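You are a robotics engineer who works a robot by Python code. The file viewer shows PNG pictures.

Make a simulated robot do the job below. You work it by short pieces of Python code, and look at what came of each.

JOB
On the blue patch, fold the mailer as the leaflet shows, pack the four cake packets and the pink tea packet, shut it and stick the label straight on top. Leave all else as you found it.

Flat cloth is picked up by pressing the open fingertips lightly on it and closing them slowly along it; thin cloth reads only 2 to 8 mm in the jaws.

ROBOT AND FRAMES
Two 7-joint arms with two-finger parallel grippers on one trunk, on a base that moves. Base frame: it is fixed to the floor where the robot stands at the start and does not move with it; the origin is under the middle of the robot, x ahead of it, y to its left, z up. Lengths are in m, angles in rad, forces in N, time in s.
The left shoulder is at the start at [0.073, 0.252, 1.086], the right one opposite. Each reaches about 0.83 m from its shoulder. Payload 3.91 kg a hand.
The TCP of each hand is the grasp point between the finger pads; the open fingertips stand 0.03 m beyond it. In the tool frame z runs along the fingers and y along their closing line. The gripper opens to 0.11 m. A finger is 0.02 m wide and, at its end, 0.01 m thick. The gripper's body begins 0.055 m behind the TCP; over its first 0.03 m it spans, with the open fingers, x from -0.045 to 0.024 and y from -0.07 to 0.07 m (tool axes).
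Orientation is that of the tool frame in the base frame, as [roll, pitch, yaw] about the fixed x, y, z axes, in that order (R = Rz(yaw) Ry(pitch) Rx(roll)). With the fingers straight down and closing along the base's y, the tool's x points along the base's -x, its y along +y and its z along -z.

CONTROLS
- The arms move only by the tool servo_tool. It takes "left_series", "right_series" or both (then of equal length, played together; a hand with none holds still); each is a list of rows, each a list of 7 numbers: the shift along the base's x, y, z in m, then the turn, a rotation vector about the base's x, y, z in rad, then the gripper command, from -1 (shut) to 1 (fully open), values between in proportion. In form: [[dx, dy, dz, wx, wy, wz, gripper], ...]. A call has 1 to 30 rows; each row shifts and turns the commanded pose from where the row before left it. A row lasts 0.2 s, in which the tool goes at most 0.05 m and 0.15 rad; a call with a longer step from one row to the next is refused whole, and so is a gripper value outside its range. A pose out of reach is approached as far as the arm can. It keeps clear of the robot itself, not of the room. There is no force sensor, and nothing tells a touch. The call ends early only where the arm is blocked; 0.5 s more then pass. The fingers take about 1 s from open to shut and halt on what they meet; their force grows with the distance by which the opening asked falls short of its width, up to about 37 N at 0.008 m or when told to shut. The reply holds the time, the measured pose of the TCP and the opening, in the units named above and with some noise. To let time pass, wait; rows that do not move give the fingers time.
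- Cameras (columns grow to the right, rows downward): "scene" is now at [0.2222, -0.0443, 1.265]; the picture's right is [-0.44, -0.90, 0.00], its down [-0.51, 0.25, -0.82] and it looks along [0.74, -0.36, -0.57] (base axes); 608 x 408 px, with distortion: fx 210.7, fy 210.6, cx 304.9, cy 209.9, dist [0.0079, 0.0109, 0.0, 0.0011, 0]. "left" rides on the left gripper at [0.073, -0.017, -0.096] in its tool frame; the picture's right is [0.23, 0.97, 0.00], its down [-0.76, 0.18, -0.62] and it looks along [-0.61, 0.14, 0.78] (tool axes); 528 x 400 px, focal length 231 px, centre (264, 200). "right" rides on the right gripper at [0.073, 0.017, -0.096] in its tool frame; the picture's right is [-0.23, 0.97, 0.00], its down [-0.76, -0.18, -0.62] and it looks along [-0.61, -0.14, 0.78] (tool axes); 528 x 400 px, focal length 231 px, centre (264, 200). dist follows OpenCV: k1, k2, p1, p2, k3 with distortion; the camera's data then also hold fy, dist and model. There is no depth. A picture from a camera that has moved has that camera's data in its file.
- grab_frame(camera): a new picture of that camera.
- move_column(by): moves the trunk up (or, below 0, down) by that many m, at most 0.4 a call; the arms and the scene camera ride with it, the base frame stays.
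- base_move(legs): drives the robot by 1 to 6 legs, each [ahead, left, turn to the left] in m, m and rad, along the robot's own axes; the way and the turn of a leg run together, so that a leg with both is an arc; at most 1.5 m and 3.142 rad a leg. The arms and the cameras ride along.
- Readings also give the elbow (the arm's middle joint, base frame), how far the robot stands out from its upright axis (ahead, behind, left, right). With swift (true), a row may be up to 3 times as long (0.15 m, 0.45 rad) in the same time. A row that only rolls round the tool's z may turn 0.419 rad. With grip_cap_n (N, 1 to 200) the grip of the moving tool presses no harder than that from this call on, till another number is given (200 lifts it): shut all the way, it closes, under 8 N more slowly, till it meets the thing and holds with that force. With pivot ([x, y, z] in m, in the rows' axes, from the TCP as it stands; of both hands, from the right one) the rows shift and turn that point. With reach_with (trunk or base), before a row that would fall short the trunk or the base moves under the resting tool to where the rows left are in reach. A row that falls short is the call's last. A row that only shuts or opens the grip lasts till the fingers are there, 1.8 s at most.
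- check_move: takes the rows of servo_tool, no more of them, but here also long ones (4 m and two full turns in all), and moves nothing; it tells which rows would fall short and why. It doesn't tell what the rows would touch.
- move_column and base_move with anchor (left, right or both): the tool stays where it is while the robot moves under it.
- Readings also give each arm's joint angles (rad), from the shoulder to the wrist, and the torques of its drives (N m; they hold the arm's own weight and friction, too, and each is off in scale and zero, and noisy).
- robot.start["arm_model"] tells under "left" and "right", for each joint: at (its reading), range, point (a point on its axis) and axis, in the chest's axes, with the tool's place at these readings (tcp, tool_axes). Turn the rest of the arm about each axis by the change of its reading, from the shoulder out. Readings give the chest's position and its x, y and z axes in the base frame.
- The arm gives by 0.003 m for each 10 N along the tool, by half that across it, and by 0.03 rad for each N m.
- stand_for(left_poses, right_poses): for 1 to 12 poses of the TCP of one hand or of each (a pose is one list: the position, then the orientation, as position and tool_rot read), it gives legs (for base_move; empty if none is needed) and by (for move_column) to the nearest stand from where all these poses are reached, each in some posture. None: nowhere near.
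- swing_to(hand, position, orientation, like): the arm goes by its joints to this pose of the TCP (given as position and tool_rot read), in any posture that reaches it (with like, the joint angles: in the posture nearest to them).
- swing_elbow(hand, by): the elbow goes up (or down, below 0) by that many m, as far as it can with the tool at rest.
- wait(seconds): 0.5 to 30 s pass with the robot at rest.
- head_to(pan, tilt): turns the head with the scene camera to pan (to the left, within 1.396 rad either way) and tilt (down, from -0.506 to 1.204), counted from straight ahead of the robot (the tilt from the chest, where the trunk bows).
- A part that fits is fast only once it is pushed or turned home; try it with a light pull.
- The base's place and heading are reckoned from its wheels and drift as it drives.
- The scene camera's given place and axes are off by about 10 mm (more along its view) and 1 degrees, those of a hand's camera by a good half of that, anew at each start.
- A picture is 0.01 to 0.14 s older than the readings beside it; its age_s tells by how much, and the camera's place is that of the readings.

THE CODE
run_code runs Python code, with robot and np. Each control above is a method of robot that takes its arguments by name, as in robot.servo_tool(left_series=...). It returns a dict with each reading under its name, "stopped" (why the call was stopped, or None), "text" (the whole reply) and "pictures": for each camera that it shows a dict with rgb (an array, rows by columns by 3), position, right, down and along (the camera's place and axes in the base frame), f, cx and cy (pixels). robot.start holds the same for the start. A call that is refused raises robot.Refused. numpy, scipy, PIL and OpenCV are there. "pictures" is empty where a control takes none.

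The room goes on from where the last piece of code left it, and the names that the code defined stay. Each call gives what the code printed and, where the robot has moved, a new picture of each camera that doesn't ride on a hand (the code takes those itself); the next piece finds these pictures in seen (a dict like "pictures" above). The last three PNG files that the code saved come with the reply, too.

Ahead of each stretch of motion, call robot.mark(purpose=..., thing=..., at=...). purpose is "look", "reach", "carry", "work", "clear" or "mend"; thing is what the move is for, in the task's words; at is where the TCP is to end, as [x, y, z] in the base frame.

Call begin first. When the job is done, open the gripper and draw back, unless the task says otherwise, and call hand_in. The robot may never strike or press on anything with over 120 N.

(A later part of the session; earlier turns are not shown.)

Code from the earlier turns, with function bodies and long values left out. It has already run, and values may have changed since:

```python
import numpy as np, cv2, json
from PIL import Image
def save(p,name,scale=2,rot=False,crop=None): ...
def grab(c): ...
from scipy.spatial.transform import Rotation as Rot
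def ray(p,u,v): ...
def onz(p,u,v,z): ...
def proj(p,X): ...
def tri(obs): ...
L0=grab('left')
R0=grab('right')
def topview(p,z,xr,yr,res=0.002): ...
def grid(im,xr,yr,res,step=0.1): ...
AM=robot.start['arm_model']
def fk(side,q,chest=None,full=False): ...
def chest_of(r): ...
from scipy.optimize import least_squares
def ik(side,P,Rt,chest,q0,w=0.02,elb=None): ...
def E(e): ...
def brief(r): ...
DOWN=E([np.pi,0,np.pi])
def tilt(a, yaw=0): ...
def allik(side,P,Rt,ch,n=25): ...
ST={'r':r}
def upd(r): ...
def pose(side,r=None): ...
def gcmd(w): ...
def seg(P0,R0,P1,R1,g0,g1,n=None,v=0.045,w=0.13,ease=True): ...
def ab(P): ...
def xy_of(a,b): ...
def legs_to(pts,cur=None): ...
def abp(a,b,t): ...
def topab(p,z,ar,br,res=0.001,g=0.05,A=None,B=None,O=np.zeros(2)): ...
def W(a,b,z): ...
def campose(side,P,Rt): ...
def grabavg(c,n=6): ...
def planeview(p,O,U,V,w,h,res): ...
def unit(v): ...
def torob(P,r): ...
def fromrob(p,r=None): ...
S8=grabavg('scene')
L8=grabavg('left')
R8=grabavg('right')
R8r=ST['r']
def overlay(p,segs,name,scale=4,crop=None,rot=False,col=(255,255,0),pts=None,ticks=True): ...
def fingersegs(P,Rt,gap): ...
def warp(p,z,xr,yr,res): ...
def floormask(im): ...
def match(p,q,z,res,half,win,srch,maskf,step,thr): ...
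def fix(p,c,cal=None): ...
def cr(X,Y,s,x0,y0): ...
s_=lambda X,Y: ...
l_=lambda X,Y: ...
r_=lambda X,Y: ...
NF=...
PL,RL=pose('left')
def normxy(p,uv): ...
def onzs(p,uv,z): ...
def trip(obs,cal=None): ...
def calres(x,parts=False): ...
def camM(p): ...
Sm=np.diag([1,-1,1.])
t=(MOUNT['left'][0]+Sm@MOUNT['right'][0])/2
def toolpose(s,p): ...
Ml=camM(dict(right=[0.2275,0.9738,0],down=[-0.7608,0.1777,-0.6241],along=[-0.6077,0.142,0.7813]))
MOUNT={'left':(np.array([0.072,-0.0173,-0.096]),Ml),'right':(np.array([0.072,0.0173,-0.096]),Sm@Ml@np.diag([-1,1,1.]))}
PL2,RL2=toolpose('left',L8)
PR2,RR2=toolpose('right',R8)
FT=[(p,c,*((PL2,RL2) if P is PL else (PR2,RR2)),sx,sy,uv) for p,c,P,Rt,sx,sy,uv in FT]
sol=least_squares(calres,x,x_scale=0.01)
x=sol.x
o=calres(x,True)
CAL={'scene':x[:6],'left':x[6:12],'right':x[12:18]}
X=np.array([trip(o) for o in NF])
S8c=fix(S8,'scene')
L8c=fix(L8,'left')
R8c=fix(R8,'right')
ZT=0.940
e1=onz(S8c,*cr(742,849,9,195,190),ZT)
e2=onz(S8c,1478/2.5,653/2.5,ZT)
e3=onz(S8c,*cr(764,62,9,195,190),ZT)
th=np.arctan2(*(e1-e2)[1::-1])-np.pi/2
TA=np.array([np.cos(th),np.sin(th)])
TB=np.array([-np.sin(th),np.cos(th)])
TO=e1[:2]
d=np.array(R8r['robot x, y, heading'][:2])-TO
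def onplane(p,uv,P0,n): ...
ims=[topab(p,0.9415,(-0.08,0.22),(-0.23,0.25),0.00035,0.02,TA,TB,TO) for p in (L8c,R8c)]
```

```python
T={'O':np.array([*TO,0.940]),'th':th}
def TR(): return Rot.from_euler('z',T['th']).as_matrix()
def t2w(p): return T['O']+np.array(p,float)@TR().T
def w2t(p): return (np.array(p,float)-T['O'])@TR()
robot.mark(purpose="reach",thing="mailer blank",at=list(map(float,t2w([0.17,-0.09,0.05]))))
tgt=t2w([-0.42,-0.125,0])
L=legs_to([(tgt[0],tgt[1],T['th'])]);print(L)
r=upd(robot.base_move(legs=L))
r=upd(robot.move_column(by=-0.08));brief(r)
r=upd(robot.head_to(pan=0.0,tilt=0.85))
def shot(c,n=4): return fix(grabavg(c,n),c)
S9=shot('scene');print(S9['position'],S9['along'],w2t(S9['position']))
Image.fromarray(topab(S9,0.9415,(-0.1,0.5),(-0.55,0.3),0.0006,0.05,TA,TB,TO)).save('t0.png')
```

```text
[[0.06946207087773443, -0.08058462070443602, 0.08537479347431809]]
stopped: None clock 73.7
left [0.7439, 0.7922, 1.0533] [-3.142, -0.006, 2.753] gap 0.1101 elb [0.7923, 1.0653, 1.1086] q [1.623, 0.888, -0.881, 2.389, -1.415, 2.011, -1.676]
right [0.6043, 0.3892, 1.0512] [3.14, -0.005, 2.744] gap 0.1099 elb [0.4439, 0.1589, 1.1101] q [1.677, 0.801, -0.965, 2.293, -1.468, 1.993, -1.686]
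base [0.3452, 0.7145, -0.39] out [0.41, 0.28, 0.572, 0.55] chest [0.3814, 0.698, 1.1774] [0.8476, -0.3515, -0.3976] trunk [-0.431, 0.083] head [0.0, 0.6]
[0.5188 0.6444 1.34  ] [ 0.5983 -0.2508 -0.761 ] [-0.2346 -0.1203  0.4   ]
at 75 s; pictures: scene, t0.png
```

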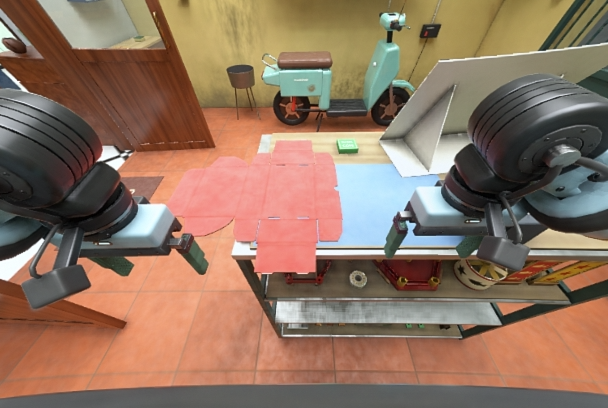

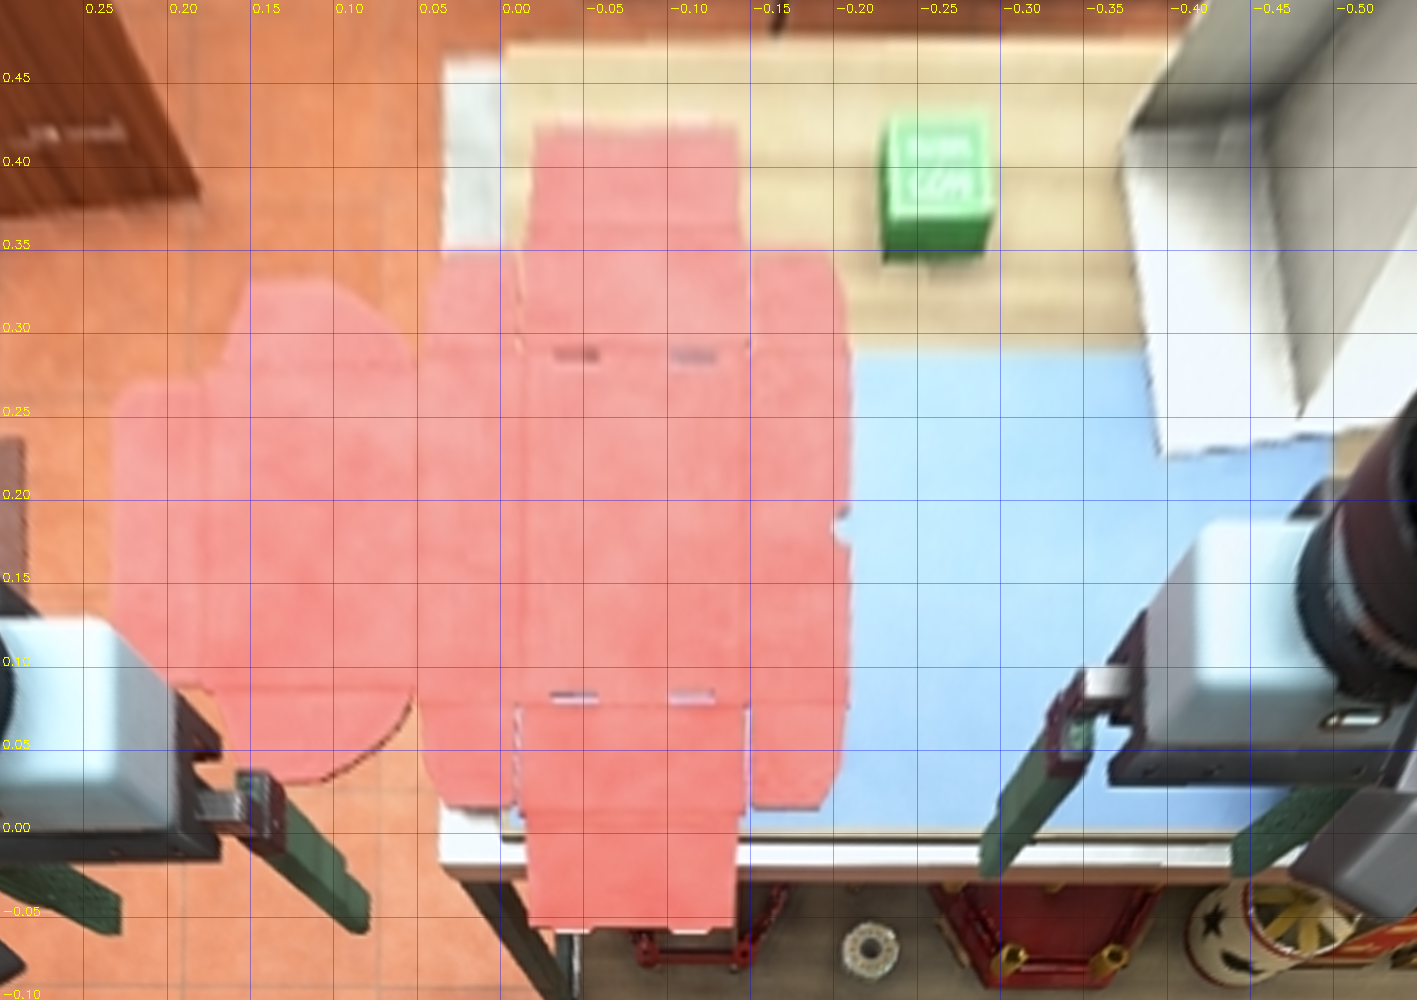

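```python
from matplotlib.path import Path as MPath
BD=dict(L=0.215,D=0.134,H=0.063,strip=0.0065,inner=0.063,lid=0.129,tuck=0.054,ear=0.063,dust=0.056)
def Rz(a): return Rot.from_euler('z',a).as_matrix()
def Ry(a): return Rot.from_euler('y',a).as_matrix()
def Rx(a): return Rot.from_euler('x',a).as_matrix()
rad=np.radians
BOX=dict(x=0.184,y=-0.0795,yaw=90.0,z=0.0008,front=0,back=0,lid=0,tuck=0,
  earFL=0,earFR=0,earBL=0,earBR=0,sideL=0,sideR=0,rollL=0,rollR=0,dustL=0,dustR=0,roll=0,pitch=0)
def hinge(F,pt,out,ang):
    # F=(O,R): parent frame; child frame: u outward, v along the crease, n inner normal
    O,R=F; u=np.array([*out,0.]); n=np.array([0,0,1.]); v=np.cross(n,u); a=rad(ang)
    return O+R@np.array([*pt,0.]), R@np.stack([np.cos(a)*u+np.sin(a)*n,v,-np.sin(a)*u+np.cos(a)*n],1)
def panels(B):
    L,D,H=BD['L'],BD['D'],BD['H']; P={}
    F0=(np.array([B['x'],B['y'],B['z']]),Rz(rad(B['yaw']))@Ry(rad(B['pitch']))@Rx(rad(B['roll'])))
    rect=lambda u,w:[(0,-w/2),(u,-w/2),(u,w/2),(0,w/2)]
    P['base']=(F0,[(-D/2,-L/2),(D/2,-L/2),(D/2,L/2),(-D/2,L/2)])
    Ff=hinge(F0,(-D/2,0),(-1,0),B['front']);Fb=hinge(F0,(D/2,0),(1,0),B['back']);Le=L-0.003
    P['front']=(Ff,[(0,-Le/2),(H,-Le/2),(H,-0.011),(H-0.01,0),(H,0.011),(H,Le/2),(0,Le/2)]);P['back']=(Fb,rect(H,Le))
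    for nm,F,s in (('earFL',Ff,-1),('earFR',Ff,1),('earBL',Fb,1),('earBR',Fb,-1)):
        Fe=hinge(F,(0,s*Le/2),(0,s),B[nm]); e=BD['ear']
        P[nm]=(Fe,[(u,-s*h) for u,h in [(0,0.003),(e,0.003),(e,0.045),(e-0.025,0.059),(0,0.061)]])
    Fl=hinge(Fb,(H,0),(1,0),B['lid']);Ll=0.196;P['lid']=(Fl,rect(BD['lid'],Ll))
    t=BD['tuck'];P['tuck']=(hinge(Fl,(BD['lid'],0),(1,0),B['tuck']),[(0,-0.095),(t-0.012,-0.095),(t,-0.083),(t,0.083),(t-0.012,0.095),(0,0.095)])
    for nm,s in (('dustL',1),('dustR',-1)):
        d=BD['dust'];P[nm]=(hinge(Fl,(0,s*Ll/2),(0,s),B[nm]),[(u,-s*h) for u,h in [(0.004,0.002),(0.02,0.010),(0.036,0.026),(0.048,0.044),(d,0.062),(d,0.102),(0.003,0.122),(0,0.122),(0,0.002)]])
    for k,s in (('L',1),('R',-1)):
        Fs=hinge(F0,(0,s*L/2),(0,s),B['side'+k]);P['side'+k]=(Fs,rect(H-0.001,D))
        Ft=hinge(Fs,(H-0.001,0),(1,0),B['roll'+k]/2);P['strip'+k]=(Ft,rect(BD['strip'],D-0.004))
        P['inner'+k]=(hinge(Ft,(BD['strip'],0),(1,0),B['roll'+k]/2),rect(BD['inner'],D-0.009))
    return P
def outlines(B,only=None):
    return [t2w(F[0]+np.c_[np.array(p+[p[0]]),np.zeros(len(p)+1)]@F[1].T) for k,(F,p) in panels(B).items() if only is None or k in only]
_S={}
def ppoints(B):
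    o={}
    for k,(F,p) in panels(B).items():
        if k not in _S:
            a=np.array(p);g=np.stack(np.meshgrid(np.arange(a[:,0].min(),a[:,0].max(),0.004),np.arange(a[:,1].min(),a[:,1].max(),0.004)),-1).reshape(-1,2)
            g=g[MPath(a).contains_points(g)]; e=np.concatenate([np.linspace(a[i],a[(i+1)%len(a)],int(np.linalg.norm(a[i]-a[(i+1)%len(a)])/0.002)+2) for i in range(len(a))])
            _S[k]=np.c_[np.r_[g,e],np.zeros(len(g)+len(e))]
        o[k]=F[0]+_S[k]@F[1].T
    return o
def boxpts(lo,hi,st=0.006):
    ax=[np.linspace(l,h,int((h-l)/st)+2) for l,h in zip(lo,hi)];o=[]
    for i in range(3):
        j,k=[m for m in range(3) if m!=i];A,Bq=np.meshgrid(ax[j],ax[k])
        for v in (lo[i],hi[i]):
            q=np.zeros((A.size,3));q[:,i]=v;q[:,j]=A.ravel();q[:,k]=Bq.ravel();o.append(q)
    return np.concatenate(o)
ENV={'table':np.r_[boxpts((0,-0.6,-0.005),(0.4,0,0)),boxpts((-0.024,-0.6,-0.025),(0.4,0.036,-0.005)),boxpts((-0.02,0,-0.3),(0.012,0.032,-0.02))],
     'disp':np.r_[boxpts((0,-0.62,0),(0.13,-0.47,0.065)),boxpts((0.025,-0.48,0.064),(0.105,-0.44,0.07))]}
lf=np.stack(np.meshgrid(np.linspace(0,1,40),np.linspace(0,1,40)),-1).reshape(-1,2)
ENV['leaflet']=np.r_[np.array([0.425,-0.375,0])+lf[:,:1]*[0.06,-0.41,0]+lf[:,1:]*[-0.135,-0.02,0.275],np.array([0.425,-0.375,0.002])+lf[:,:1]*[0.06,-0.41,0]+lf[:,1:]*[-0.2,-0.02,0],np.array([0.24,-0.48,0])+lf[:,:1]*[0.19,0.02,0]+lf[:,1:]*[0.09,0.01,0.2]]
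def sdbox(p,lo,hi):
    c=(np.array(lo)+hi)/2;h=(np.array(hi)-lo)/2;q=np.abs(p-c)-h
    return np.linalg.norm(np.maximum(q,0),axis=1)+np.minimum(q.max(1),0)
def gparts(side,gap):
    sg=1 if side=='left' else -1;g=gap/2
    return {'tip':[((-0.0095,g,0),(0.0095,g+0.0098,0.0303)),((-0.0095,-g-0.0098,0),(0.0095,-g,0.0303))],
      'finger':[((-0.01,g,-0.055),(0.01,g+0.0148,0.001)),((-0.01,-g-0.0148,-0.055),(0.01,-g,0.001))],
      'body':[((-0.045,-0.07,-0.098),(0.024,0.07,-0.052)),((-0.045,-0.045,-0.15),(0.045,0.045,-0.09))],
      'cam':[((0.058,-0.018*sg-0.024,-0.135),(0.105,-0.018*sg+0.024,-0.083)),((0.03,-0.018*sg-0.012,-0.15),(0.08,-0.018*sg+0.012,-0.11))],
      'wrist':[((-0.05,-0.05,-0.24),(0.05,0.05,-0.14))]}
def gdist(side,P,R,gap,pts):
    q=(pts-P)@R; q=q[np.linalg.norm(q-[0,0,-0.1],axis=1)<0.24]
    if len(q)==0: return {}
    return {k:min(sdbox(q,*b).min() for b in bs) for k,bs in gparts(side,gap).items()}
def gpts(side,P,R,gap): return P+np.concatenate([boxpts(*b,0.01) for bs in gparts(side,gap).values() for b in bs])@R.T
def clear(side,P,R,gap,B=None,other=None,lim=0.012):
    o=dict(ENV)
    if B is not None: o.update(ppoints(B))
    if other is not None: o['hand']=gpts('right' if side=='left' else 'left',*other)
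    return {f'{k}/{n}':round(d*1000,1) for n,pts in o.items() for k,d in gdist(side,P,R,gap,pts).items() if d<lim}
def tpose(side,r=None):
    P,R=pose(side,r); return w2t(P),TR().T@R
def tool(z,x):
    z=unit(z);x=np.array(x,float);x=unit(x-z*(x@z));return np.stack([x,np.cross(z,x),z],1)
def simq(side,path,r=None,q=None,show=True):
    r=r or ST['r'];q=np.array(r[side+'_joint angles']) if q is None else q;ch=chest_of(r);rg=np.array(AM[side]['range']);out=[]
    for i,(P,R,g) in enumerate(path):
        q,e1,e2,pts=ik(side,t2w(P),TR()@R,ch,q,w=0.03);out.append((q,e1,e2,w2t(pts[3])))
        if show and (i%4==0 or i==len(path)-1 or e1>0.001): print(i,q.round(2),'err',round(e1,4),round(e2,3),'elb',w2t(pts[3]).round(2))
    return out
def torows(side,path,start=None):
    P0,R0=start if start is not None else CMD[side][:2];rows=[]
    for P,R,g in path:
        rows.append([*map(float,TR()@(P-P0)),*map(float,TR()@Rot.from_matrix(R@R0.T).as_rotvec()),gcmd(g)]);P0,R0=P,R
    return rows
def sync(side,gap=None):
    P,R=toolpose(side,grab(side));P2,R2=tpose(side)
    CMD[side]=((w2t(P)+P2)/2,Rot.from_matrix([TR().T@R,R2]).mean().as_matrix(),CMD[side][2] if gap is None else gap)
CMD={}
for s in ('left','right'): sync(s,0.11);print(CMD[s][0])
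def line(a,b,n=None,v=0.04,w=0.12,ease=True):
    (P0,R0,g0),(P1,R1,g1)=a,b;P0=np.array(P0,float);P1=np.array(P1,float);rv=Rot.from_matrix(R1@R0.T).as_rotvec()
    if n is None: n=max(1,int(np.ceil((1.2 if ease else 1)*max(np.linalg.norm(P1-P0)/v,np.linalg.norm(rv)/w))))
    t=np.linspace(0,1,n+1)[1:];s=(0.5*t+0.5*(3*t**2-2*t**3)) if ease else t
    return [(P0+(P1-P0)*k,Rot.from_rotvec(rv*k).as_matrix()@R0,g0+(g1-g0)*k) for k in s]
overlay(S9,outlines(BOX),'a.png',5,(160,130,380,290))
```

```text
Traceback (most recent call last):
  File "code33", line 2, in <module>
    from matplotlib.path import Path as MPath
ModuleNotFoundError: No module named 'matplotlib'
at 75 s; pictures: none, as the robot has not moved
```

```python
BD=dict(L=0.215,D=0.134,H=0.063,strip=0.0065,inner=0.063,lid=0.129,tuck=0.054,ear=0.063,dust=0.056)
def Rz(a): return Rot.from_euler('z',a).as_matrix()
def Ry(a): return Rot.from_euler('y',a).as_matrix()
def Rx(a): return Rot.from_euler('x',a).as_matrix()
rad=np.radians
BOX=dict(x=0.184,y=-0.0795,yaw=90.0,z=0.0008,front=0,back=0,lid=0,tuck=0,
  earFL=0,earFR=0,earBL=0,earBR=0,sideL=0,sideR=0,rollL=0,rollR=0,dustL=0,dustR=0,roll=0,pitch=0)
def hinge(F,pt,out,ang):
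    O,R=F; u=np.array([*out,0.]); n=np.array([0,0,1.]); v=np.cross(n,u); a=rad(ang)
    return O+R@np.array([*pt,0.]), R@np.stack([np.cos(a)*u+np.sin(a)*n,v,-np.sin(a)*u+np.cos(a)*n],1)
def panels(B):
    L,D,H=BD['L'],BD['D'],BD['H']; P={}
    F0=(np.array([B['x'],B['y'],B['z']]),Rz(rad(B['yaw']))@Ry(rad(B['pitch']))@Rx(rad(B['roll'])))
    rect=lambda u,w:[(0,-w/2),(u,-w/2),(u,w/2),(0,w/2)]
    P['base']=(F0,[(-D/2,-L/2),(D/2,-L/2),(D/2,L/2),(-D/2,L/2)])
    Ff=hinge(F0,(-D/2,0),(-1,0),B['front']);Fb=hinge(F0,(D/2,0),(1,0),B['back']);Le=L-0.003
    P['front']=(Ff,[(0,-Le/2),(H,-Le/2),(H,-0.011),(H-0.01,0),(H,0.011),(H,Le/2),(0,Le/2)]);P['back']=(Fb,rect(H,Le))
    for nm,F,s in (('earFL',Ff,-1),('earFR',Ff,1),('earBL',Fb,1),('earBR',Fb,-1)):
        Fe=hinge(F,(0,s*Le/2),(0,s),B[nm]); e=BD['ear']
        P[nm]=(Fe,[(u,-s*h) for u,h in [(0,0.003),(e,0.003),(e,0.045),(e-0.025,0.059),(0,0.061)]])
    Fl=hinge(Fb,(H,0),(1,0),B['lid']);Ll=0.196;P['lid']=(Fl,rect(BD['lid'],Ll))
    t=BD['tuck'];P['tuck']=(hinge(Fl,(BD['lid'],0),(1,0),B['tuck']),[(0,-0.095),(t-0.012,-0.095),(t,-0.083),(t,0.083),(t-0.012,0.095),(0,0.095)])
    for nm,s in (('dustL',1),('dustR',-1)):
        d=BD['dust'];P[nm]=(hinge(Fl,(0,s*Ll/2),(0,s),B[nm]),[(u,-s*h) for u,h in [(0.004,0.002),(0.02,0.010),(0.036,0.026),(0.048,0.044),(d,0.062),(d,0.102),(0.003,0.122),(0,0.122),(0,0.002)]])
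    for k,s in (('L',1),('R',-1)):
        Fs=hinge(F0,(0,s*L/2),(0,s),B['side'+k]);P['side'+k]=(Fs,rect(H-0.001,D))
        Ft=hinge(Fs,(H-0.001,0),(1,0),B['roll'+k]/2);P['strip'+k]=(Ft,rect(BD['strip'],D-0.004))
        P['inner'+k]=(hinge(Ft,(BD['strip'],0),(1,0),B['roll'+k]/2),rect(BD['inner'],D-0.009))
    return P
def outlines(B,only=None):
    return [t2w(F[0]+np.c_[np.array(p+[p[0]]),np.zeros(len(p)+1)]@F[1].T) for k,(F,p) in panels(B).items() if only is None or k in only]
_S={}
def ppoints(B):
    o={}
    for k,(F,p) in panels(B).items():
        if k not in _S:
            a=np.array(p);g=np.stack(np.meshgrid(np.arange(a[:,0].min(),a[:,0].max(),0.004),np.arange(a[:,1].min(),a[:,1].max(),0.004)),-1).reshape(-1,2)
            g=g[[cv2.pointPolygonTest((a*1000).astype(np.float32),(float(u*1000),float(v*1000)),False)>=0 for u,v in g]]
            e=np.concatenate([np.linspace(a[i],a[(i+1)%len(a)],int(np.linalg.norm(a[i]-a[(i+1)%len(a)])/0.002)+2) for i in range(len(a))])
            _S[k]=np.c_[np.r_[g,e],np.zeros(len(g)+len(e))]
        o[k]=F[0]+_S[k]@F[1].T
    return o
def boxpts(lo,hi,st=0.006):
    ax=[np.linspace(l,h,int((h-l)/st)+2) for l,h in zip(lo,hi)];o=[]
    for i in range(3):
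        j,k=[m for m in range(3) if m!=i];A,Bq=np.meshgrid(ax[j],ax[k])
        for v in (lo[i],hi[i]):
            q=np.zeros((A.size,3));q[:,i]=v;q[:,j]=A.ravel();q[:,k]=Bq.ravel();o.append(q)
    return np.concatenate(o)
ENV={'table':np.r_[boxpts((0,-0.6,-0.005),(0.4,0,0)),boxpts((-0.024,-0.6,-0.025),(0.4,0.036,-0.005)),boxpts((-0.02,0,-0.3),(0.012,0.032,-0.02))],
     'disp':np.r_[boxpts((0,-0.62,0),(0.13,-0.47,0.065)),boxpts((0.025,-0.48,0.064),(0.105,-0.44,0.07))]}
lf=np.stack(np.meshgrid(np.linspace(0,1,40),np.linspace(0,1,40)),-1).reshape(-1,2)
ENV['leaflet']=np.r_[np.array([0.425,-0.375,0])+lf[:,:1]*[0.06,-0.41,0]+lf[:,1:]*[-0.135,-0.02,0.275],np.array([0.425,-0.375,0.002])+lf[:,:1]*[0.06,-0.41,0]+lf[:,1:]*[-0.2,-0.02,0],np.array([0.24,-0.48,0])+lf[:,:1]*[0.19,0.02,0]+lf[:,1:]*[0.09,0.01,0.2]]
def sdbox(p,lo,hi):
    c=(np.array(lo)+hi)/2;h=(np.array(hi)-lo)/2;q=np.abs(p-c)-h
    return np.linalg.norm(np.maximum(q,0),axis=1)+np.minimum(q.max(1),0)
def gparts(side,gap):
    sg=1 if side=='left' else -1;g=gap/2
    return {'tip':[((-0.0095,g,0),(0.0095,g+0.0098,0.0303)),((-0.0095,-g-0.0098,0),(0.0095,-g,0.0303))],
      'finger':[((-0.01,g,-0.055),(0.01,g+0.0148,0.001)),((-0.01,-g-0.0148,-0.055),(0.01,-g,0.001))],
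      'body':[((-0.045,-0.07,-0.098),(0.024,0.07,-0.052)),((-0.04,-0.04,-0.15),(0.04,0.04,-0.09))],
      'cam':[((0.058,-0.018*sg-0.024,-0.135),(0.105,-0.018*sg+0.024,-0.083)),((0.03,-0.018*sg-0.012,-0.15),(0.08,-0.018*sg+0.012,-0.11))],
      'wrist':[((-0.05,-0.05,-0.24),(0.05,0.05,-0.14))]}
def gdist(side,P,R,gap,pts):
    q=(pts-P)@R; q=q[np.linalg.norm(q-[0,0,-0.1],axis=1)<0.24]
    if len(q)==0: return {}
    return {k:min(sdbox(q,*b).min() for b in bs) for k,bs in gparts(side,gap).items()}
def gpts(side,P,R,gap): return P+np.concatenate([boxpts(*b,0.01) for bs in gparts(side,gap).values() for b in bs])@R.T
def clear(side,P,R,gap,B=None,other=None,lim=0.012):
    o=dict(ENV)
    if B is not None: o.update(ppoints(B))
    if other is not None: o['hand']=gpts('right' if side=='left' else 'left',*other)
    return ' '.join(f'{k}/{n}:{d*1000:.1f}' for n,pts in o.items() for k,d in gdist(side,P,R,gap,pts).items() if d<lim)
def tpose(side,r=None):
    P,R=pose(side,r); return w2t(P),TR().T@R
def tool(z,x):
    z=unit(z);x=np.array(x,float);x=unit(x-z*(x@z));return np.stack([x,np.cross(z,x),z],1)
def simq(side,path,r=None,q=None,show=4):
    r=r or ST['r'];q=np.array(r[side+'_joint angles']) if q is None else q;ch=chest_of(r);out=[]
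    for i,(P,R,g) in enumerate(path):
        q,e1,e2,pts=ik(side,t2w(P),TR()@R,ch,q,w=0.03);out.append((q,e1,e2,w2t(pts[3])))
        if show and (i%show==0 or i==len(path)-1): print(i,q.round(2),'err',round(e1,4),round(e2,3),'elb',w2t(pts[3]).round(2))
    return out
def torows(side,path,start=None):
    P0,R0=start if start is not None else CMD[side][:2];rows=[]
    for P,R,g in path:
        rows.append([*map(float,TR()@(P-P0)),*map(float,TR()@Rot.from_matrix(R@R0.T).as_rotvec()),gcmd(g)]);P0,R0=P,R
    return rows
def sync(side,gap=None):
    P,R=toolpose(side,grab(side));P2,R2=tpose(side)
    CMD[side]=((w2t(P)+P2)/2,Rot.from_matrix([TR().T@R,R2]).mean().as_matrix(),CMD[side][2] if gap is None else gap)
CMD={}
for s in ('left','right'): sync(s,0.11);print(CMD[s][0])
def line(a,b,n=None,v=0.04,w=0.12,ease=True):
    (P0,R0,g0),(P1,R1,g1)=a,b;P0=np.array(P0,float);P1=np.array(P1,float);rv=Rot.from_matrix(R1@R0.T).as_rotvec()
    if n is None: n=max(1,int(np.ceil((1.2 if ease else 1)*max(np.linalg.norm(P1-P0)/v,np.linalg.norm(rv)/w))))
    t=np.linspace(0,1,n+1)[1:];s=(0.5*t+0.5*(3*t**2-2*t**3)) if ease else t
    return [(P0+(P1-P0)*k,Rot.from_rotvec(rv*k).as_matrix()@R0,g0+(g1-g0)*k) for k in s]
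overlay(S9,outlines(BOX),'a.png',5,(160,130,380,290))
```

```text
[-0.0848  0.1022  0.112 ]
[-0.0562 -0.3223  0.1091]
at 75 s; pictures: a.png
```

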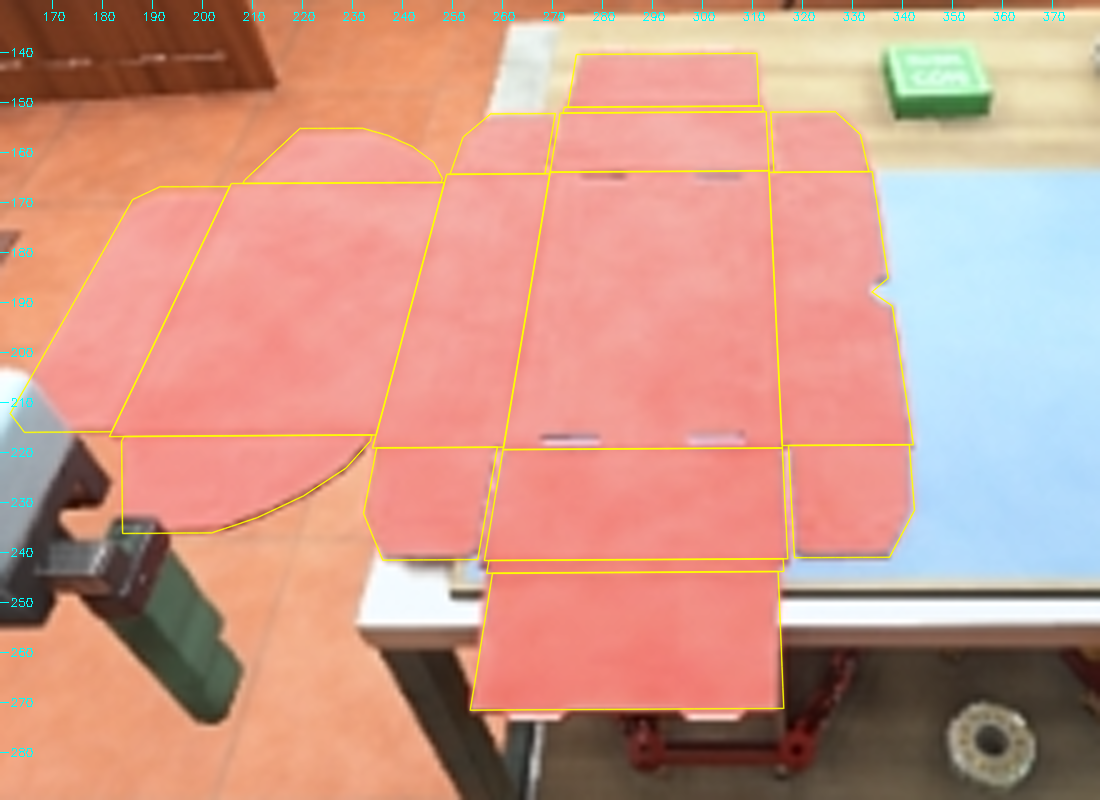

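```python
def tipverts(gap,which=(1,-1)):
    g=gap/2
    return np.array([(sx*0.0093,s*(g+dy),z) for s in which for sx in (1,-1) for dy,z in ((0,0.0303),(0.007,0.0303),(0.0095,0.026))])
def touch(R,gap,pt,n,clr=0.0,which=(1,-1)):
    # TCP so that the tips lie on the -n side of the plane through pt, their centre over pt
    V=tipverts(gap,which)@R.T;c=V.mean(0);n=unit(n)
    P=np.array(pt)-c; return P-n*((V-c)@n).max()-n*clr
def onpanel(B,name,u,v,R,gap,clr=0.0,outer=True,which=(1,-1)):
    O,F=panels(B)[name][0];n=F[:,2]*(1 if outer else -1)
    return touch(R,gap,O+F@[u,v,0]-n*0.0008,n,clr,which)
def Bw(**k): return {**BOX,**k}
def spline(keys,ns):
    # smooth path through keys (P,R,g); ns rows per leg
    from scipy.interpolate import PchipInterpolator
    from scipy.spatial.transform import RotationSpline,Slerp
    t=np.r_[0,np.cumsum(ns)];tt=np.arange(1,t[-1]+1)
    P=PchipInterpolator(t,np.array([k[0] for k in keys],float))(tt);g=np.interp(tt,t,[k[2] for k in keys])
    R=Slerp(t,Rot.from_matrix([k[1] for k in keys]))(tt).as_matrix()
    return [(P[i],R[i],g[i]) for i in range(len(tt))]
def auto(keys,v=0.036,w=0.135):
    ns=[max(1,int(np.ceil(max(np.linalg.norm(np.array(b[0])-a[0])/v,Rot.from_matrix(b[1]@a[1].T).magnitude()/w)))) for a,b in zip(keys[:-1],keys[1:])]
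    return spline(keys,ns)
def maxstep(side,path):
    a=np.array(torows(side,path));return np.linalg.norm(a[:,:3],axis=1).max().round(3),np.linalg.norm(a[:,3:6],axis=1).max().round(3),len(a)
def holdR(tiltdeg,yawdeg): return Rz(rad(yawdeg))@Ry(-rad(tiltdeg))@DOWN
Rh=holdR(36,90);Ph=onpanel(BOX,'base',-0.004,0.008,Rh,0.07,0.0,outer=False)
pathR=auto([CMD['right'],(Ph+[-0.03,-0.05,0.07],holdR(30,80),0.07),(Ph+[0,0,0.02],Rh,0.07)])
def dirtool(yaw,pitch,roll=0): # fingers along yaw (deg, from +x), pitched up by pitch; camera below
    return Rz(rad(yaw))@Ry(-rad(90+pitch))@DOWN@Rz(rad(roll))
def lidpose(th,clr=0.0):
    R=dirtool(-62,32-0.5*th);return onpanel(Bw(back=th),'back',0.082,0.078,R,0.0,clr),R,0.0
P1,R1,_=lidpose(0,0.015)
pathL=auto([CMD['left'],(np.array([-0.07,0.12,0.0]),dirtool(-30,-15),0.0),(np.array([-0.01,0.11,-0.05]),dirtool(-55,25),0.0),(P1,R1,0.0)])
print(maxstep('right',pathR),maxstep('left',pathL))
qs=simq('right',pathR);ql=simq('left',pathL)
for i,p in enumerate(pathL): print(i,clear('left',*p,BOX),end=' | ')
print();arc=[lidpose(t) for t in range(0,121,10)]
simq('left',arc,q=ql[-1][0],show=3)
for t,p in zip(range(0,121,10),arc):
    if t%30==0: print(t,clear('left',*p,Bw(back=t)),'  R:',clear('right',Ph,Rh,0.07,Bw(back=t),lim=0.025))
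```

```text
(np.float64(0.029), np.float64(0.134), 14) (np.float64(0.044), np.float64(0.128), 21)
0 [ 1.68  0.76 -0.98  2.23 -1.54  1.96 -1.86] err 0.0 0.0 elb [-0.11 -0.59  0.17]
4 [ 1.69  0.61 -1.01  1.96 -1.72  1.77 -2.51] err 0.0 0.0 elb [-0.08 -0.54  0.16]
8 [ 1.98  0.55 -1.44  1.74 -1.58  1.27 -3.  ] err 0.0085 0.087 elb [-0.06 -0.52  0.23]
12 [ 2.36  0.34 -2.13  1.71 -1.57  0.46 -3.  ] err 0.0292 0.354 elb [-0.06 -0.46  0.33]
13 [ 2.4   0.23 -2.3   1.67 -1.57  0.23 -3.  ] err 0.0309 0.381 elb [-0.05 -0.43  0.35]
0 [ 1.57  0.96 -0.86  2.48 -1.54  1.93 -1.75] err 0.0 0.0 elb [-0.16  0.39  0.16]
4 [ 1.09  1.16 -0.6   2.51 -1.91  1.5  -2.24] err 0.0399 0.178 elb [-0.25  0.43  0.13]
8 [-0.23  1.06  0.14  2.51 -2.49  0.47 -2.75] err 0.037 0.147 elb [-0.44  0.42  0.08]
12 [-0.28  0.94 -0.03  2.36 -2.71 -0.07 -2.89] err 0.0 0.0 elb [-0.47  0.4   0.06]
16 [ 0.22  0.95 -0.52  1.87 -2.86 -0.77 -2.71] err 0.0 0.0 elb [-0.38  0.39  0.02]
20 [ 0.84  0.73 -0.92  1.32 -2.86 -1.13 -2.5 ] err 0.0 0.0 elb [-0.24  0.33 -0.  ]
0  | 1  | 2  | 3  | 4  | 5  | 6  | 7  | 8  | 9  | 10  | 11  | 12  | 13  | 14  | 15  | 16  | 17  | 18  | 19  | 20  | 
0 [ 0.84  0.76 -0.91  1.38 -2.85 -1.09 -2.49] err 0.0 0.0 elb [-0.24  0.34  0.  ]
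3 [ 0.93  0.99 -0.96  1.69 -2.86 -0.73 -2.4 ] err 0.0 0.0 elb [-0.25  0.39  0.06]
6 [ 1.31  1.13 -1.28  1.92 -2.86 -0.39 -2.24] err 0.0 0.0 elb [-0.23  0.42  0.13]
9 [ 1.98  1.08 -1.88  2.04 -2.86 -0.12 -2.02] err 0.0 0.0 elb [-0.18  0.41  0.22]
12 [ 2.42  0.81 -2.3   2.05 -2.73  0.02 -1.86] err 0.0 0.0 elb [-0.13  0.35  0.32]
0 tip/lid:0.9 tip/dustL:8.0   R: tip/table:1.9 finger/table:24.9 tip/base:0.7 finger/base:24.1
30 tip/lid:1.1 tip/dustL:8.9   R: tip/table:1.9 finger/table:24.9 tip/base:0.7 finger/base:24.1
60 tip/back:11.5 tip/lid:-0.1 tip/dustL:10.0   R: tip/table:1.9 finger/table:24.9 tip/base:0.7 finger/base:24.1
90 tip/back:10.0 tip/lid:0.6 tip/dustL:11.2   R: tip/table:1.9 finger/table:24.9 tip/base:0.7 finger/base:24.1
120 tip/back:10.3 tip/lid:0.4 tip/dustL:8.8   R: tip/table:1.9 finger/table:24.9 tip/base:0.7 finger/base:24.1 body/lid:21.5
at 75 s; pictures: none, as the robot has not moved
```

```python
def flip(q):
    q=np.array(q,float).copy();q[4]+=np.pi if q[4]<0 else -np.pi;q[5]*=-1;q[6]+=np.pi if q[6]<0 else -np.pi;return q
def jpath(side,q1,n=12,B=None):
    r=ST['r'];q0=np.array(r[side+'_joint angles']);ch=chest_of(r)
    for s in np.linspace(0,1,n+1):
        P,R=fk(side,q0+(q1-q0)*s,ch);P=w2t(P);R=TR().T@R
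        print(round(s,2),P.round(3),R[:,2].round(2),clear(side,P,R,0.11,B or BOX,lim=0.04))
preR=(Ph+[-0.02,-0.03,0.09],Rh,0.07)
qR,e,_,pts=ik('right',t2w(preR[0]),TR()@preR[1],chest_of(r),[1.8,0.6,-1.2,1.7,1.5,-1.4,-0.2]);print(qR,e,w2t(pts[3]))
jpath('right',qR,8)
pathR=line(preR,(Ph,Rh,0.07));qs=simq('right',pathR,q=qR)
preL=(np.array([-0.055,0.13,-0.05]),dirtool(-45,10),0.0)
qL,e,_,pts=ik('left',t2w(preL[0]),TR()@preL[1],chest_of(r),[0.3,0.95,-0.5,1.9,0.3,0.77,0.45]);print(qL,e,w2t(pts[3]))
jpath('left',qL,8)
pathL=auto([preL,(P1+[-0.04,0.02,-0.01],R1,0.0),(P1,R1,0.0)]);ql=simq('left',pathL,q=qL);ql=simq('left',arc,q=ql[-1][0],show=3)
```

```text
[ 1.7917  0.3383 -1.1157  1.3514  1.6635 -1.3906 -0.6111] 1.566129578156944e-05 [-0.0423 -0.4597  0.182 ]
0.0 [-0.057 -0.323  0.11 ] [-0.01  0.   -1.  ] 
0.12 [-0.092 -0.228  0.146] [-0.36  0.45 -0.81] 
0.25 [-0.095 -0.157  0.237] [-0.53  0.78 -0.34] 
0.38 [-0.035 -0.122  0.334] [-0.37  0.91  0.18] 
0.5 [ 0.074 -0.116  0.383] [0.06 0.89 0.45] 
0.62 [ 0.185 -0.122  0.356] [0.5  0.8  0.33] 
0.75 [ 0.245 -0.128  0.269] [ 0.69  0.72 -0.1 ] 
0.88 [ 0.229 -0.127  0.174] [ 0.49  0.66 -0.57] 
1.0 [ 0.156 -0.13   0.122] [ 0.    0.59 -0.81] 
0 [ 1.76  0.31 -1.14  1.31  1.64 -1.35 -0.64] err 0.0 0.0 elb [-0.04 -0.45  0.17]
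2 [ 1.68  0.24 -1.18  1.19  1.59 -1.27 -0.74] err 0.0 0.0 elb [-0.04 -0.43  0.14]
[-0.0623  1.02   -0.3164  2.052   0.3703  0.5844  0.2877] 1.3570689402500114e-05 [-0.4232  0.4064  0.0542]
0.0 [-0.085  0.102  0.112] [-0.01  0.   -1.  ] 
0.12 [-0.129  0.071  0.085] [-0.34 -0.24 -0.91] 
0.25 [-0.164  0.044  0.085] [-0.59 -0.48 -0.65] 
0.38 [-0.177  0.025  0.1  ] [-0.68 -0.67 -0.29] 
0.5 [-0.165  0.019  0.115] [-0.58 -0.81  0.08] 
0.62 [-0.132  0.027  0.115] [-0.31 -0.88  0.36] 
0.75 [-0.091  0.049  0.087] [ 0.06 -0.88  0.48] cam/dustL:26.5
0.88 [-0.06   0.085  0.03 ] [ 0.42 -0.81  0.41] 
1.0 [-0.055  0.13  -0.05 ] [ 0.7  -0.7   0.17] 
0 [ 0.16  0.99 -0.45  1.91  0.29  0.71  0.43] err 0.0 0.0 elb [-0.39  0.4   0.03]
4 [ 0.69  0.7  -0.7   1.36  0.11  1.13  0.75] err 0.0 0.0 elb [-0.27  0.33 -0.02]
5 [ 0.74  0.66 -0.71  1.32  0.09  1.11  0.76] err 0.0 0.0 elb [-0.25  0.32 -0.02]
0 [ 0.74  0.69 -0.7   1.38  0.1   1.07  0.77] err 0.0 0.0 elb [-0.26  0.32 -0.02]
3 [ 0.8   0.92 -0.75  1.69  0.06  0.71  0.91] err 0.0 0.0 elb [-0.26  0.38  0.04]
6 [ 1.09  1.09 -1.    1.92 -0.08  0.38  1.2 ] err 0.0 0.0 elb [-0.24  0.41  0.1 ]
9 [ 1.86  1.1  -1.73  2.04 -0.28  0.12  1.65] err 0.0 0.0 elb [-0.19  0.41  0.2 ]
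12 [ 2.43  0.8  -2.31  2.05 -0.14 -0.02  1.84] err 0.0 0.0 elb [-0.13  0.35  0.32]
at 75 s; pictures: none, as the robot has not moved
```

```python
def fl(a): return [float(v) for v in a]
def mark(purpose,thing,P): robot.mark(purpose=purpose,thing=thing,at=fl(t2w(P)))
def swing(side,P,R,q):
    r=upd(robot.swing_to(hand=side,position=fl(t2w(P)),orientation=fl(Rot.from_matrix(TR()@R).as_euler('xyz')),like=fl(q)));rep(r);sync(side);return r
def rep(r,sides=('left','right')):
    print('t',r['clock'],'stopped:',r['stopped'],'chest z',r['chest position'][2])
    for s in sides:
        P,R=tpose(s,r);print(' ',s,P.round(4),'d',((P-CMD[s][0])*1000).round(1),'dR',Rot.from_matrix(R@CMD[s][1].T).as_rotvec().round(3),'gap',r[s+'_finger_gap'],'q',np.round(r[s+'_joint angles'],2))
def go(left=None,right=None,quiet=False,**kw):
    n=max(len(left or []),len(right or []));P={}
    for s,p in (('left',left),('right',right)):
        if p: P[s]=list(p)+[p[-1]]*(n-len(p))
    for i in range(0,n,30):
        a={s+'_series':torows(s,p[i:i+30]) for s,p in P.items()}
        r=upd(robot.servo_tool(**a,**kw))
        for s,p in P.items(): CMD[s]=p[i:i+30][-1]
        if r['stopped']: print(r['text'][:600]);break
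    if not quiet or r['stopped']: rep(r,list(P))
    return r
def chk(left=None,right=None):
    a={s+'_series':torows(s,p[:30]) for s,p in (('left',left),('right',right)) if p}
    print(robot.check_move(**a)['text'][:400])
mark('reach','mailer (hold its base down)',Ph)
try: r=swing('right',preR[0],preR[1],qR)
except robot.Refused as e: print(e)
R10=shot('right');overlay(R10,outlines(BOX),'a.png',2.5,rot=True)
```

```text
t 80.9 stopped: None chest z 1.1782
  left [-0.0852  0.1023  0.1112] d [-0.4  0.  -0.8] dR [ 0.     0.002 -0.   ] gap 0.1101 q [ 1.62  0.89 -0.89  2.39 -1.42  2.01 -1.68]
  right [ 0.1566 -0.1307  0.1205] d [212.8 191.6  11.4] dR [ 0.499 -0.5    1.509] gap 0.1099 q [ 1.77  0.33 -1.09  1.36  1.64 -1.4  -0.61]
at 81 s; pictures: scene, a.png
```

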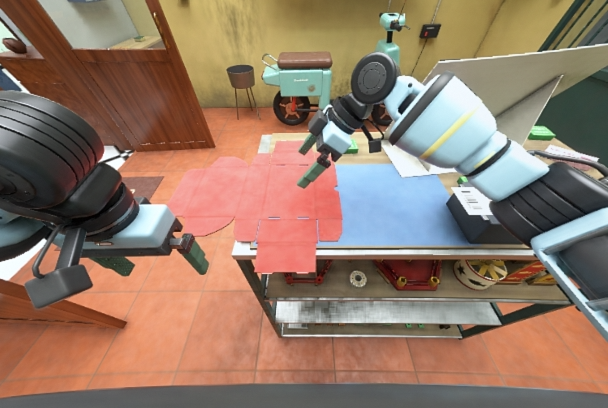

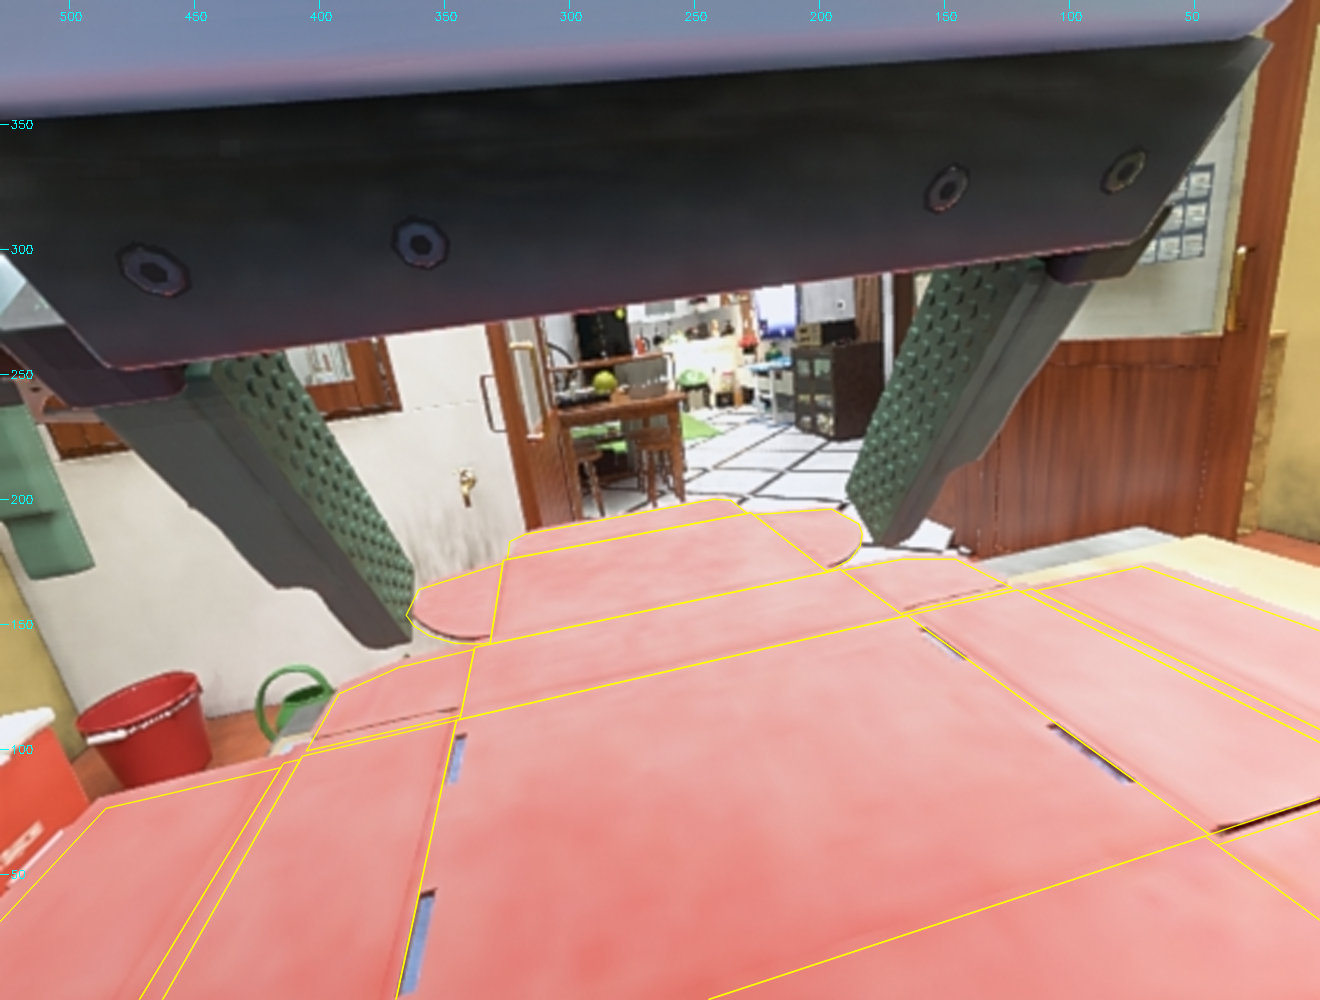

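```python
def force(side,r,r0):
    P,R,pts,axs=fk(side,r[side+'_joint angles'],chest_of(r),True);tip=P+R[:,2]*0.03
    J=np.cross(axs,tip-pts);dt=np.array(r[side+'_joint torques'])-r0[side+'_joint torques']
    w=np.array([0.3,0.3,0.5,1,2,2,2.]);F=np.linalg.lstsq(J*w[:,None],-dt*w,rcond=None)[0]
    return (TR().T@F).round(1),dt.round(2)
def up(p,dz): return (p[0]+[0,0,dz],p[1],p[2])
def sh(p,d): return (p[0]+np.array(d,float),p[1],p[2])
HOLD=(Ph,Rh,0.07)
r0=go(right=auto([CMD['right'],up(HOLD,0.025)],v=0.028)+line(up(HOLD,0.025),up(HOLD,0.006),2))
r=go(right=line(CMD['right'],up(HOLD,-0.001),3));print(force('right',r,r0))
print(w2t(toolpose('right',grab('right'))[0])-CMD['right'][0])
```

```text
t 82.3 stopped: None chest z 1.1782
  right [ 0.176  -0.1002  0.0371] d [ 0.   0.3 -0.5] dR [-0.007 -0.003 -0.003] gap 0.0705 q [ 1.66  0.23 -1.13  1.19  1.55 -1.3  -0.73]
t 83.1 stopped: None chest z 1.1784
  right [ 0.1765 -0.1016  0.0372] d [ 0.5 -1.2  6.6] dR [ 0.003 -0.005 -0.001] gap 0.0705 q [ 1.66  0.23 -1.13  1.19  1.55 -1.3  -0.73]
(array([ 2.4,  1.1, 11.5]), array([-6.46,  0.78, -4.94, -1.62, -0.63, -1.61, -0.07]))
[-0.0006 -0.0006  0.0061]
at 83 s; pictures: scene
```

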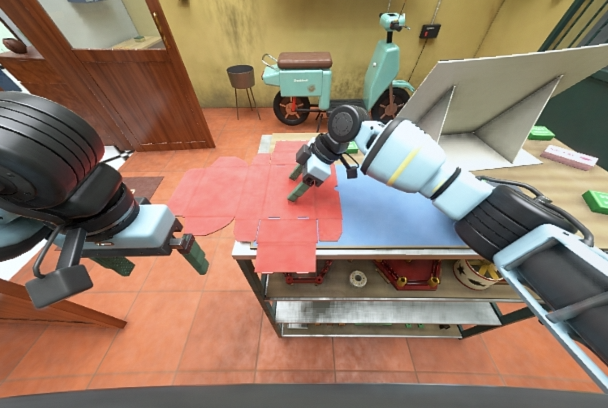

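```python
R11raw=grabavg('right',4);R11=fix(R11raw,'right');L9raw=grabavg('left',4);L9=fix(L9raw,'left')
overlay(R11,outlines(Bw(z=0.006)),'a.png',2.5,(0,60,528,260),rot=True)
overlay(R10,outlines(Bw(z=0.006)),'b.png',2.5,(0,0,528,220),rot=True)
overlay(L9,outlines(Bw(z=0.006)),'c.png',3,(0,100,400,290),rot=True)
```

```text
at 83 s; pictures: a.png, b.png, c.png
```

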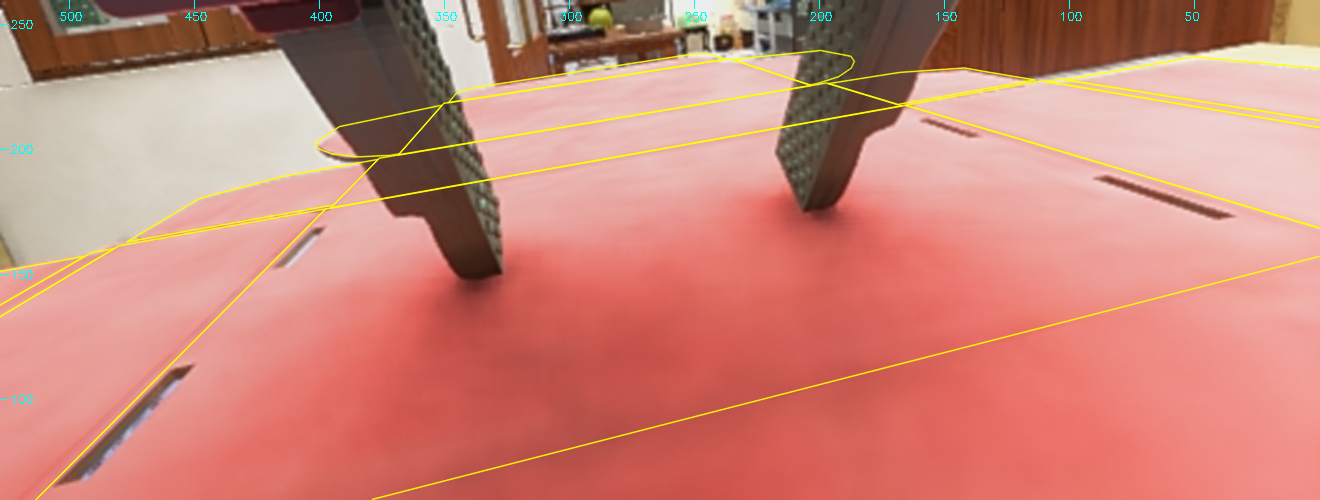

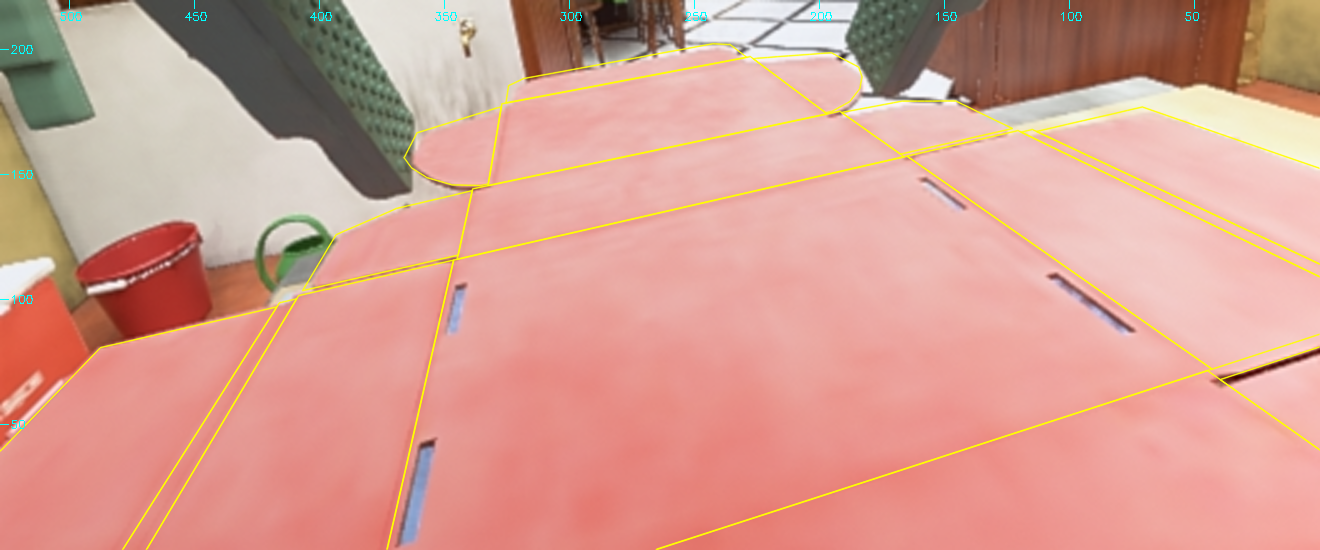

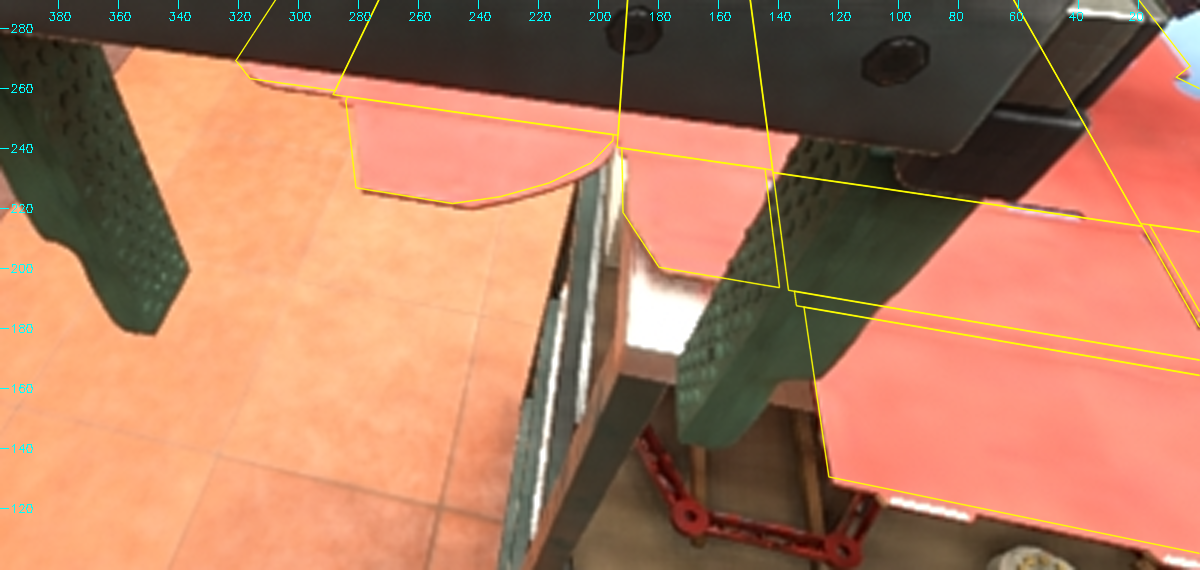

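```python
def unfix(q,c):
    d=CAL[c];M2=camM(q);M=M2@Rot.from_rotvec(d[3:]).as_matrix().T;p=dict(q);p['position']=q['position']-M@d[:3];p['right'],p['down'],p['along']=M.T;return p
def crr(X,Y,s,x1,y1): return (x1-(X+0.5)/s-0.5,y1-(Y+0.5)/s-0.5)
R10raw=unfix(R10,'right');S9raw=unfix(S9,'scene')
a11=[(318,229),(281,267),(185,367),(68,484),(927,120),(973,136),(1103,178),(1226,216)]
a10=[(462,285),(453,333),(429,441),(408,545),(924,179),(963,208),(1052,275),(1131,331)]
a9=[(0.082,-0.030),(0.082,-0.058),(0.082,-0.101),(0.082,-0.1275),(0.287,-0.031),(0.287,-0.059),(0.287,-0.101),(0.287,-0.129)]
NF2=[[(R11raw,'right',crr(*a,2.5,528,260)),(R10raw,'right',crr(*b,2.5,528,220)),(S9raw,'scene',proj(S9,t2w([*c,0.0015]))[0])] for a,b,c in zip(a11,a10,a9)]
NF2[3].append((L9raw,'left',crr(1084,215,3,400,290)))
NF=NF[:10]+NF2
ontab=[2,3,4,5,9]+list(range(10,18))
def calres2(x):
    cal={'scene':x[:6],'left':x[6:12],'right':x[12:18]}
    return np.r_[calres(x),[(trip(NF[i],cal)[2]-0.946)/0.0012 for i in ontab]]
sol=least_squares(calres2,x,x_scale=0.01);x=sol.x;print(x[:6],x[6:12],x[12:18],x[18:],sep='\n');o=calres(x,True);print([np.sqrt(np.mean(k**2)).round(2) for k in o]);print(o[2].round(1))
CAL={'scene':x[:6],'left':x[6:12],'right':x[12:18]}
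T['O'][2]=0.9445
for s in CMD: CMD[s]=up(CMD[s],-0.0045)
print(np.array([w2t(trip(o)) for o in NF]))
```

```text
[-0.0013 -0.0047 -0.0097 -0.0141  0.0035  0.0129]
[ 0.001  -0.0042 -0.0032 -0.007   0.0009  0.0129]
[-0.0003 -0.0049  0.0035  0.003  -0.0149  0.0017]
[0.0093 0.0287]
[np.float64(0.55), np.float64(0.99), np.float64(1.0), np.float64(0.84)]
[ 0.   1.4 -0.4  1.5  1.6 -0.8  1.5 -1.   1.3 -0.2  0.4  0.3 -2.  -0.4
 -1.2 -0.6 -0.8 -0.4 -0.8 -0.5 -0.9 -0.4  0.4  0.4 -1.8  0.3 -1.6  0.2]
[[-0.0577 -0.1413  0.0002]
 [-0.0559 -0.0193 -0.0001]
 [ 0.0136 -0.1927 -0.0004]
 [ 0.0369 -0.2062 -0.0003]
 [ 0.0766 -0.1504 -0.0018]
 [ 0.0754 -0.0136  0.0005]
 [ 0.0346  0.1522 -0.0047]
 [ 0.0834  0.0502  0.0007]
 [ 0.0001 -0.0009 -0.0026]
 [ 0.1849 -0.2014 -0.0019]
 [ 0.0811 -0.032   0.0023]
 [ 0.0812 -0.0596  0.0027]
 [ 0.0807 -0.1022  0.0029]
 [ 0.0799 -0.1294  0.0028]
 [ 0.2865 -0.0333  0.001 ]
 [ 0.2836 -0.0613  0.0028]
 [ 0.2851 -0.1031  0.0014]
 [ 0.284  -0.1308  0.0024]]
at 83 s; pictures: none, as the robot has not moved
```

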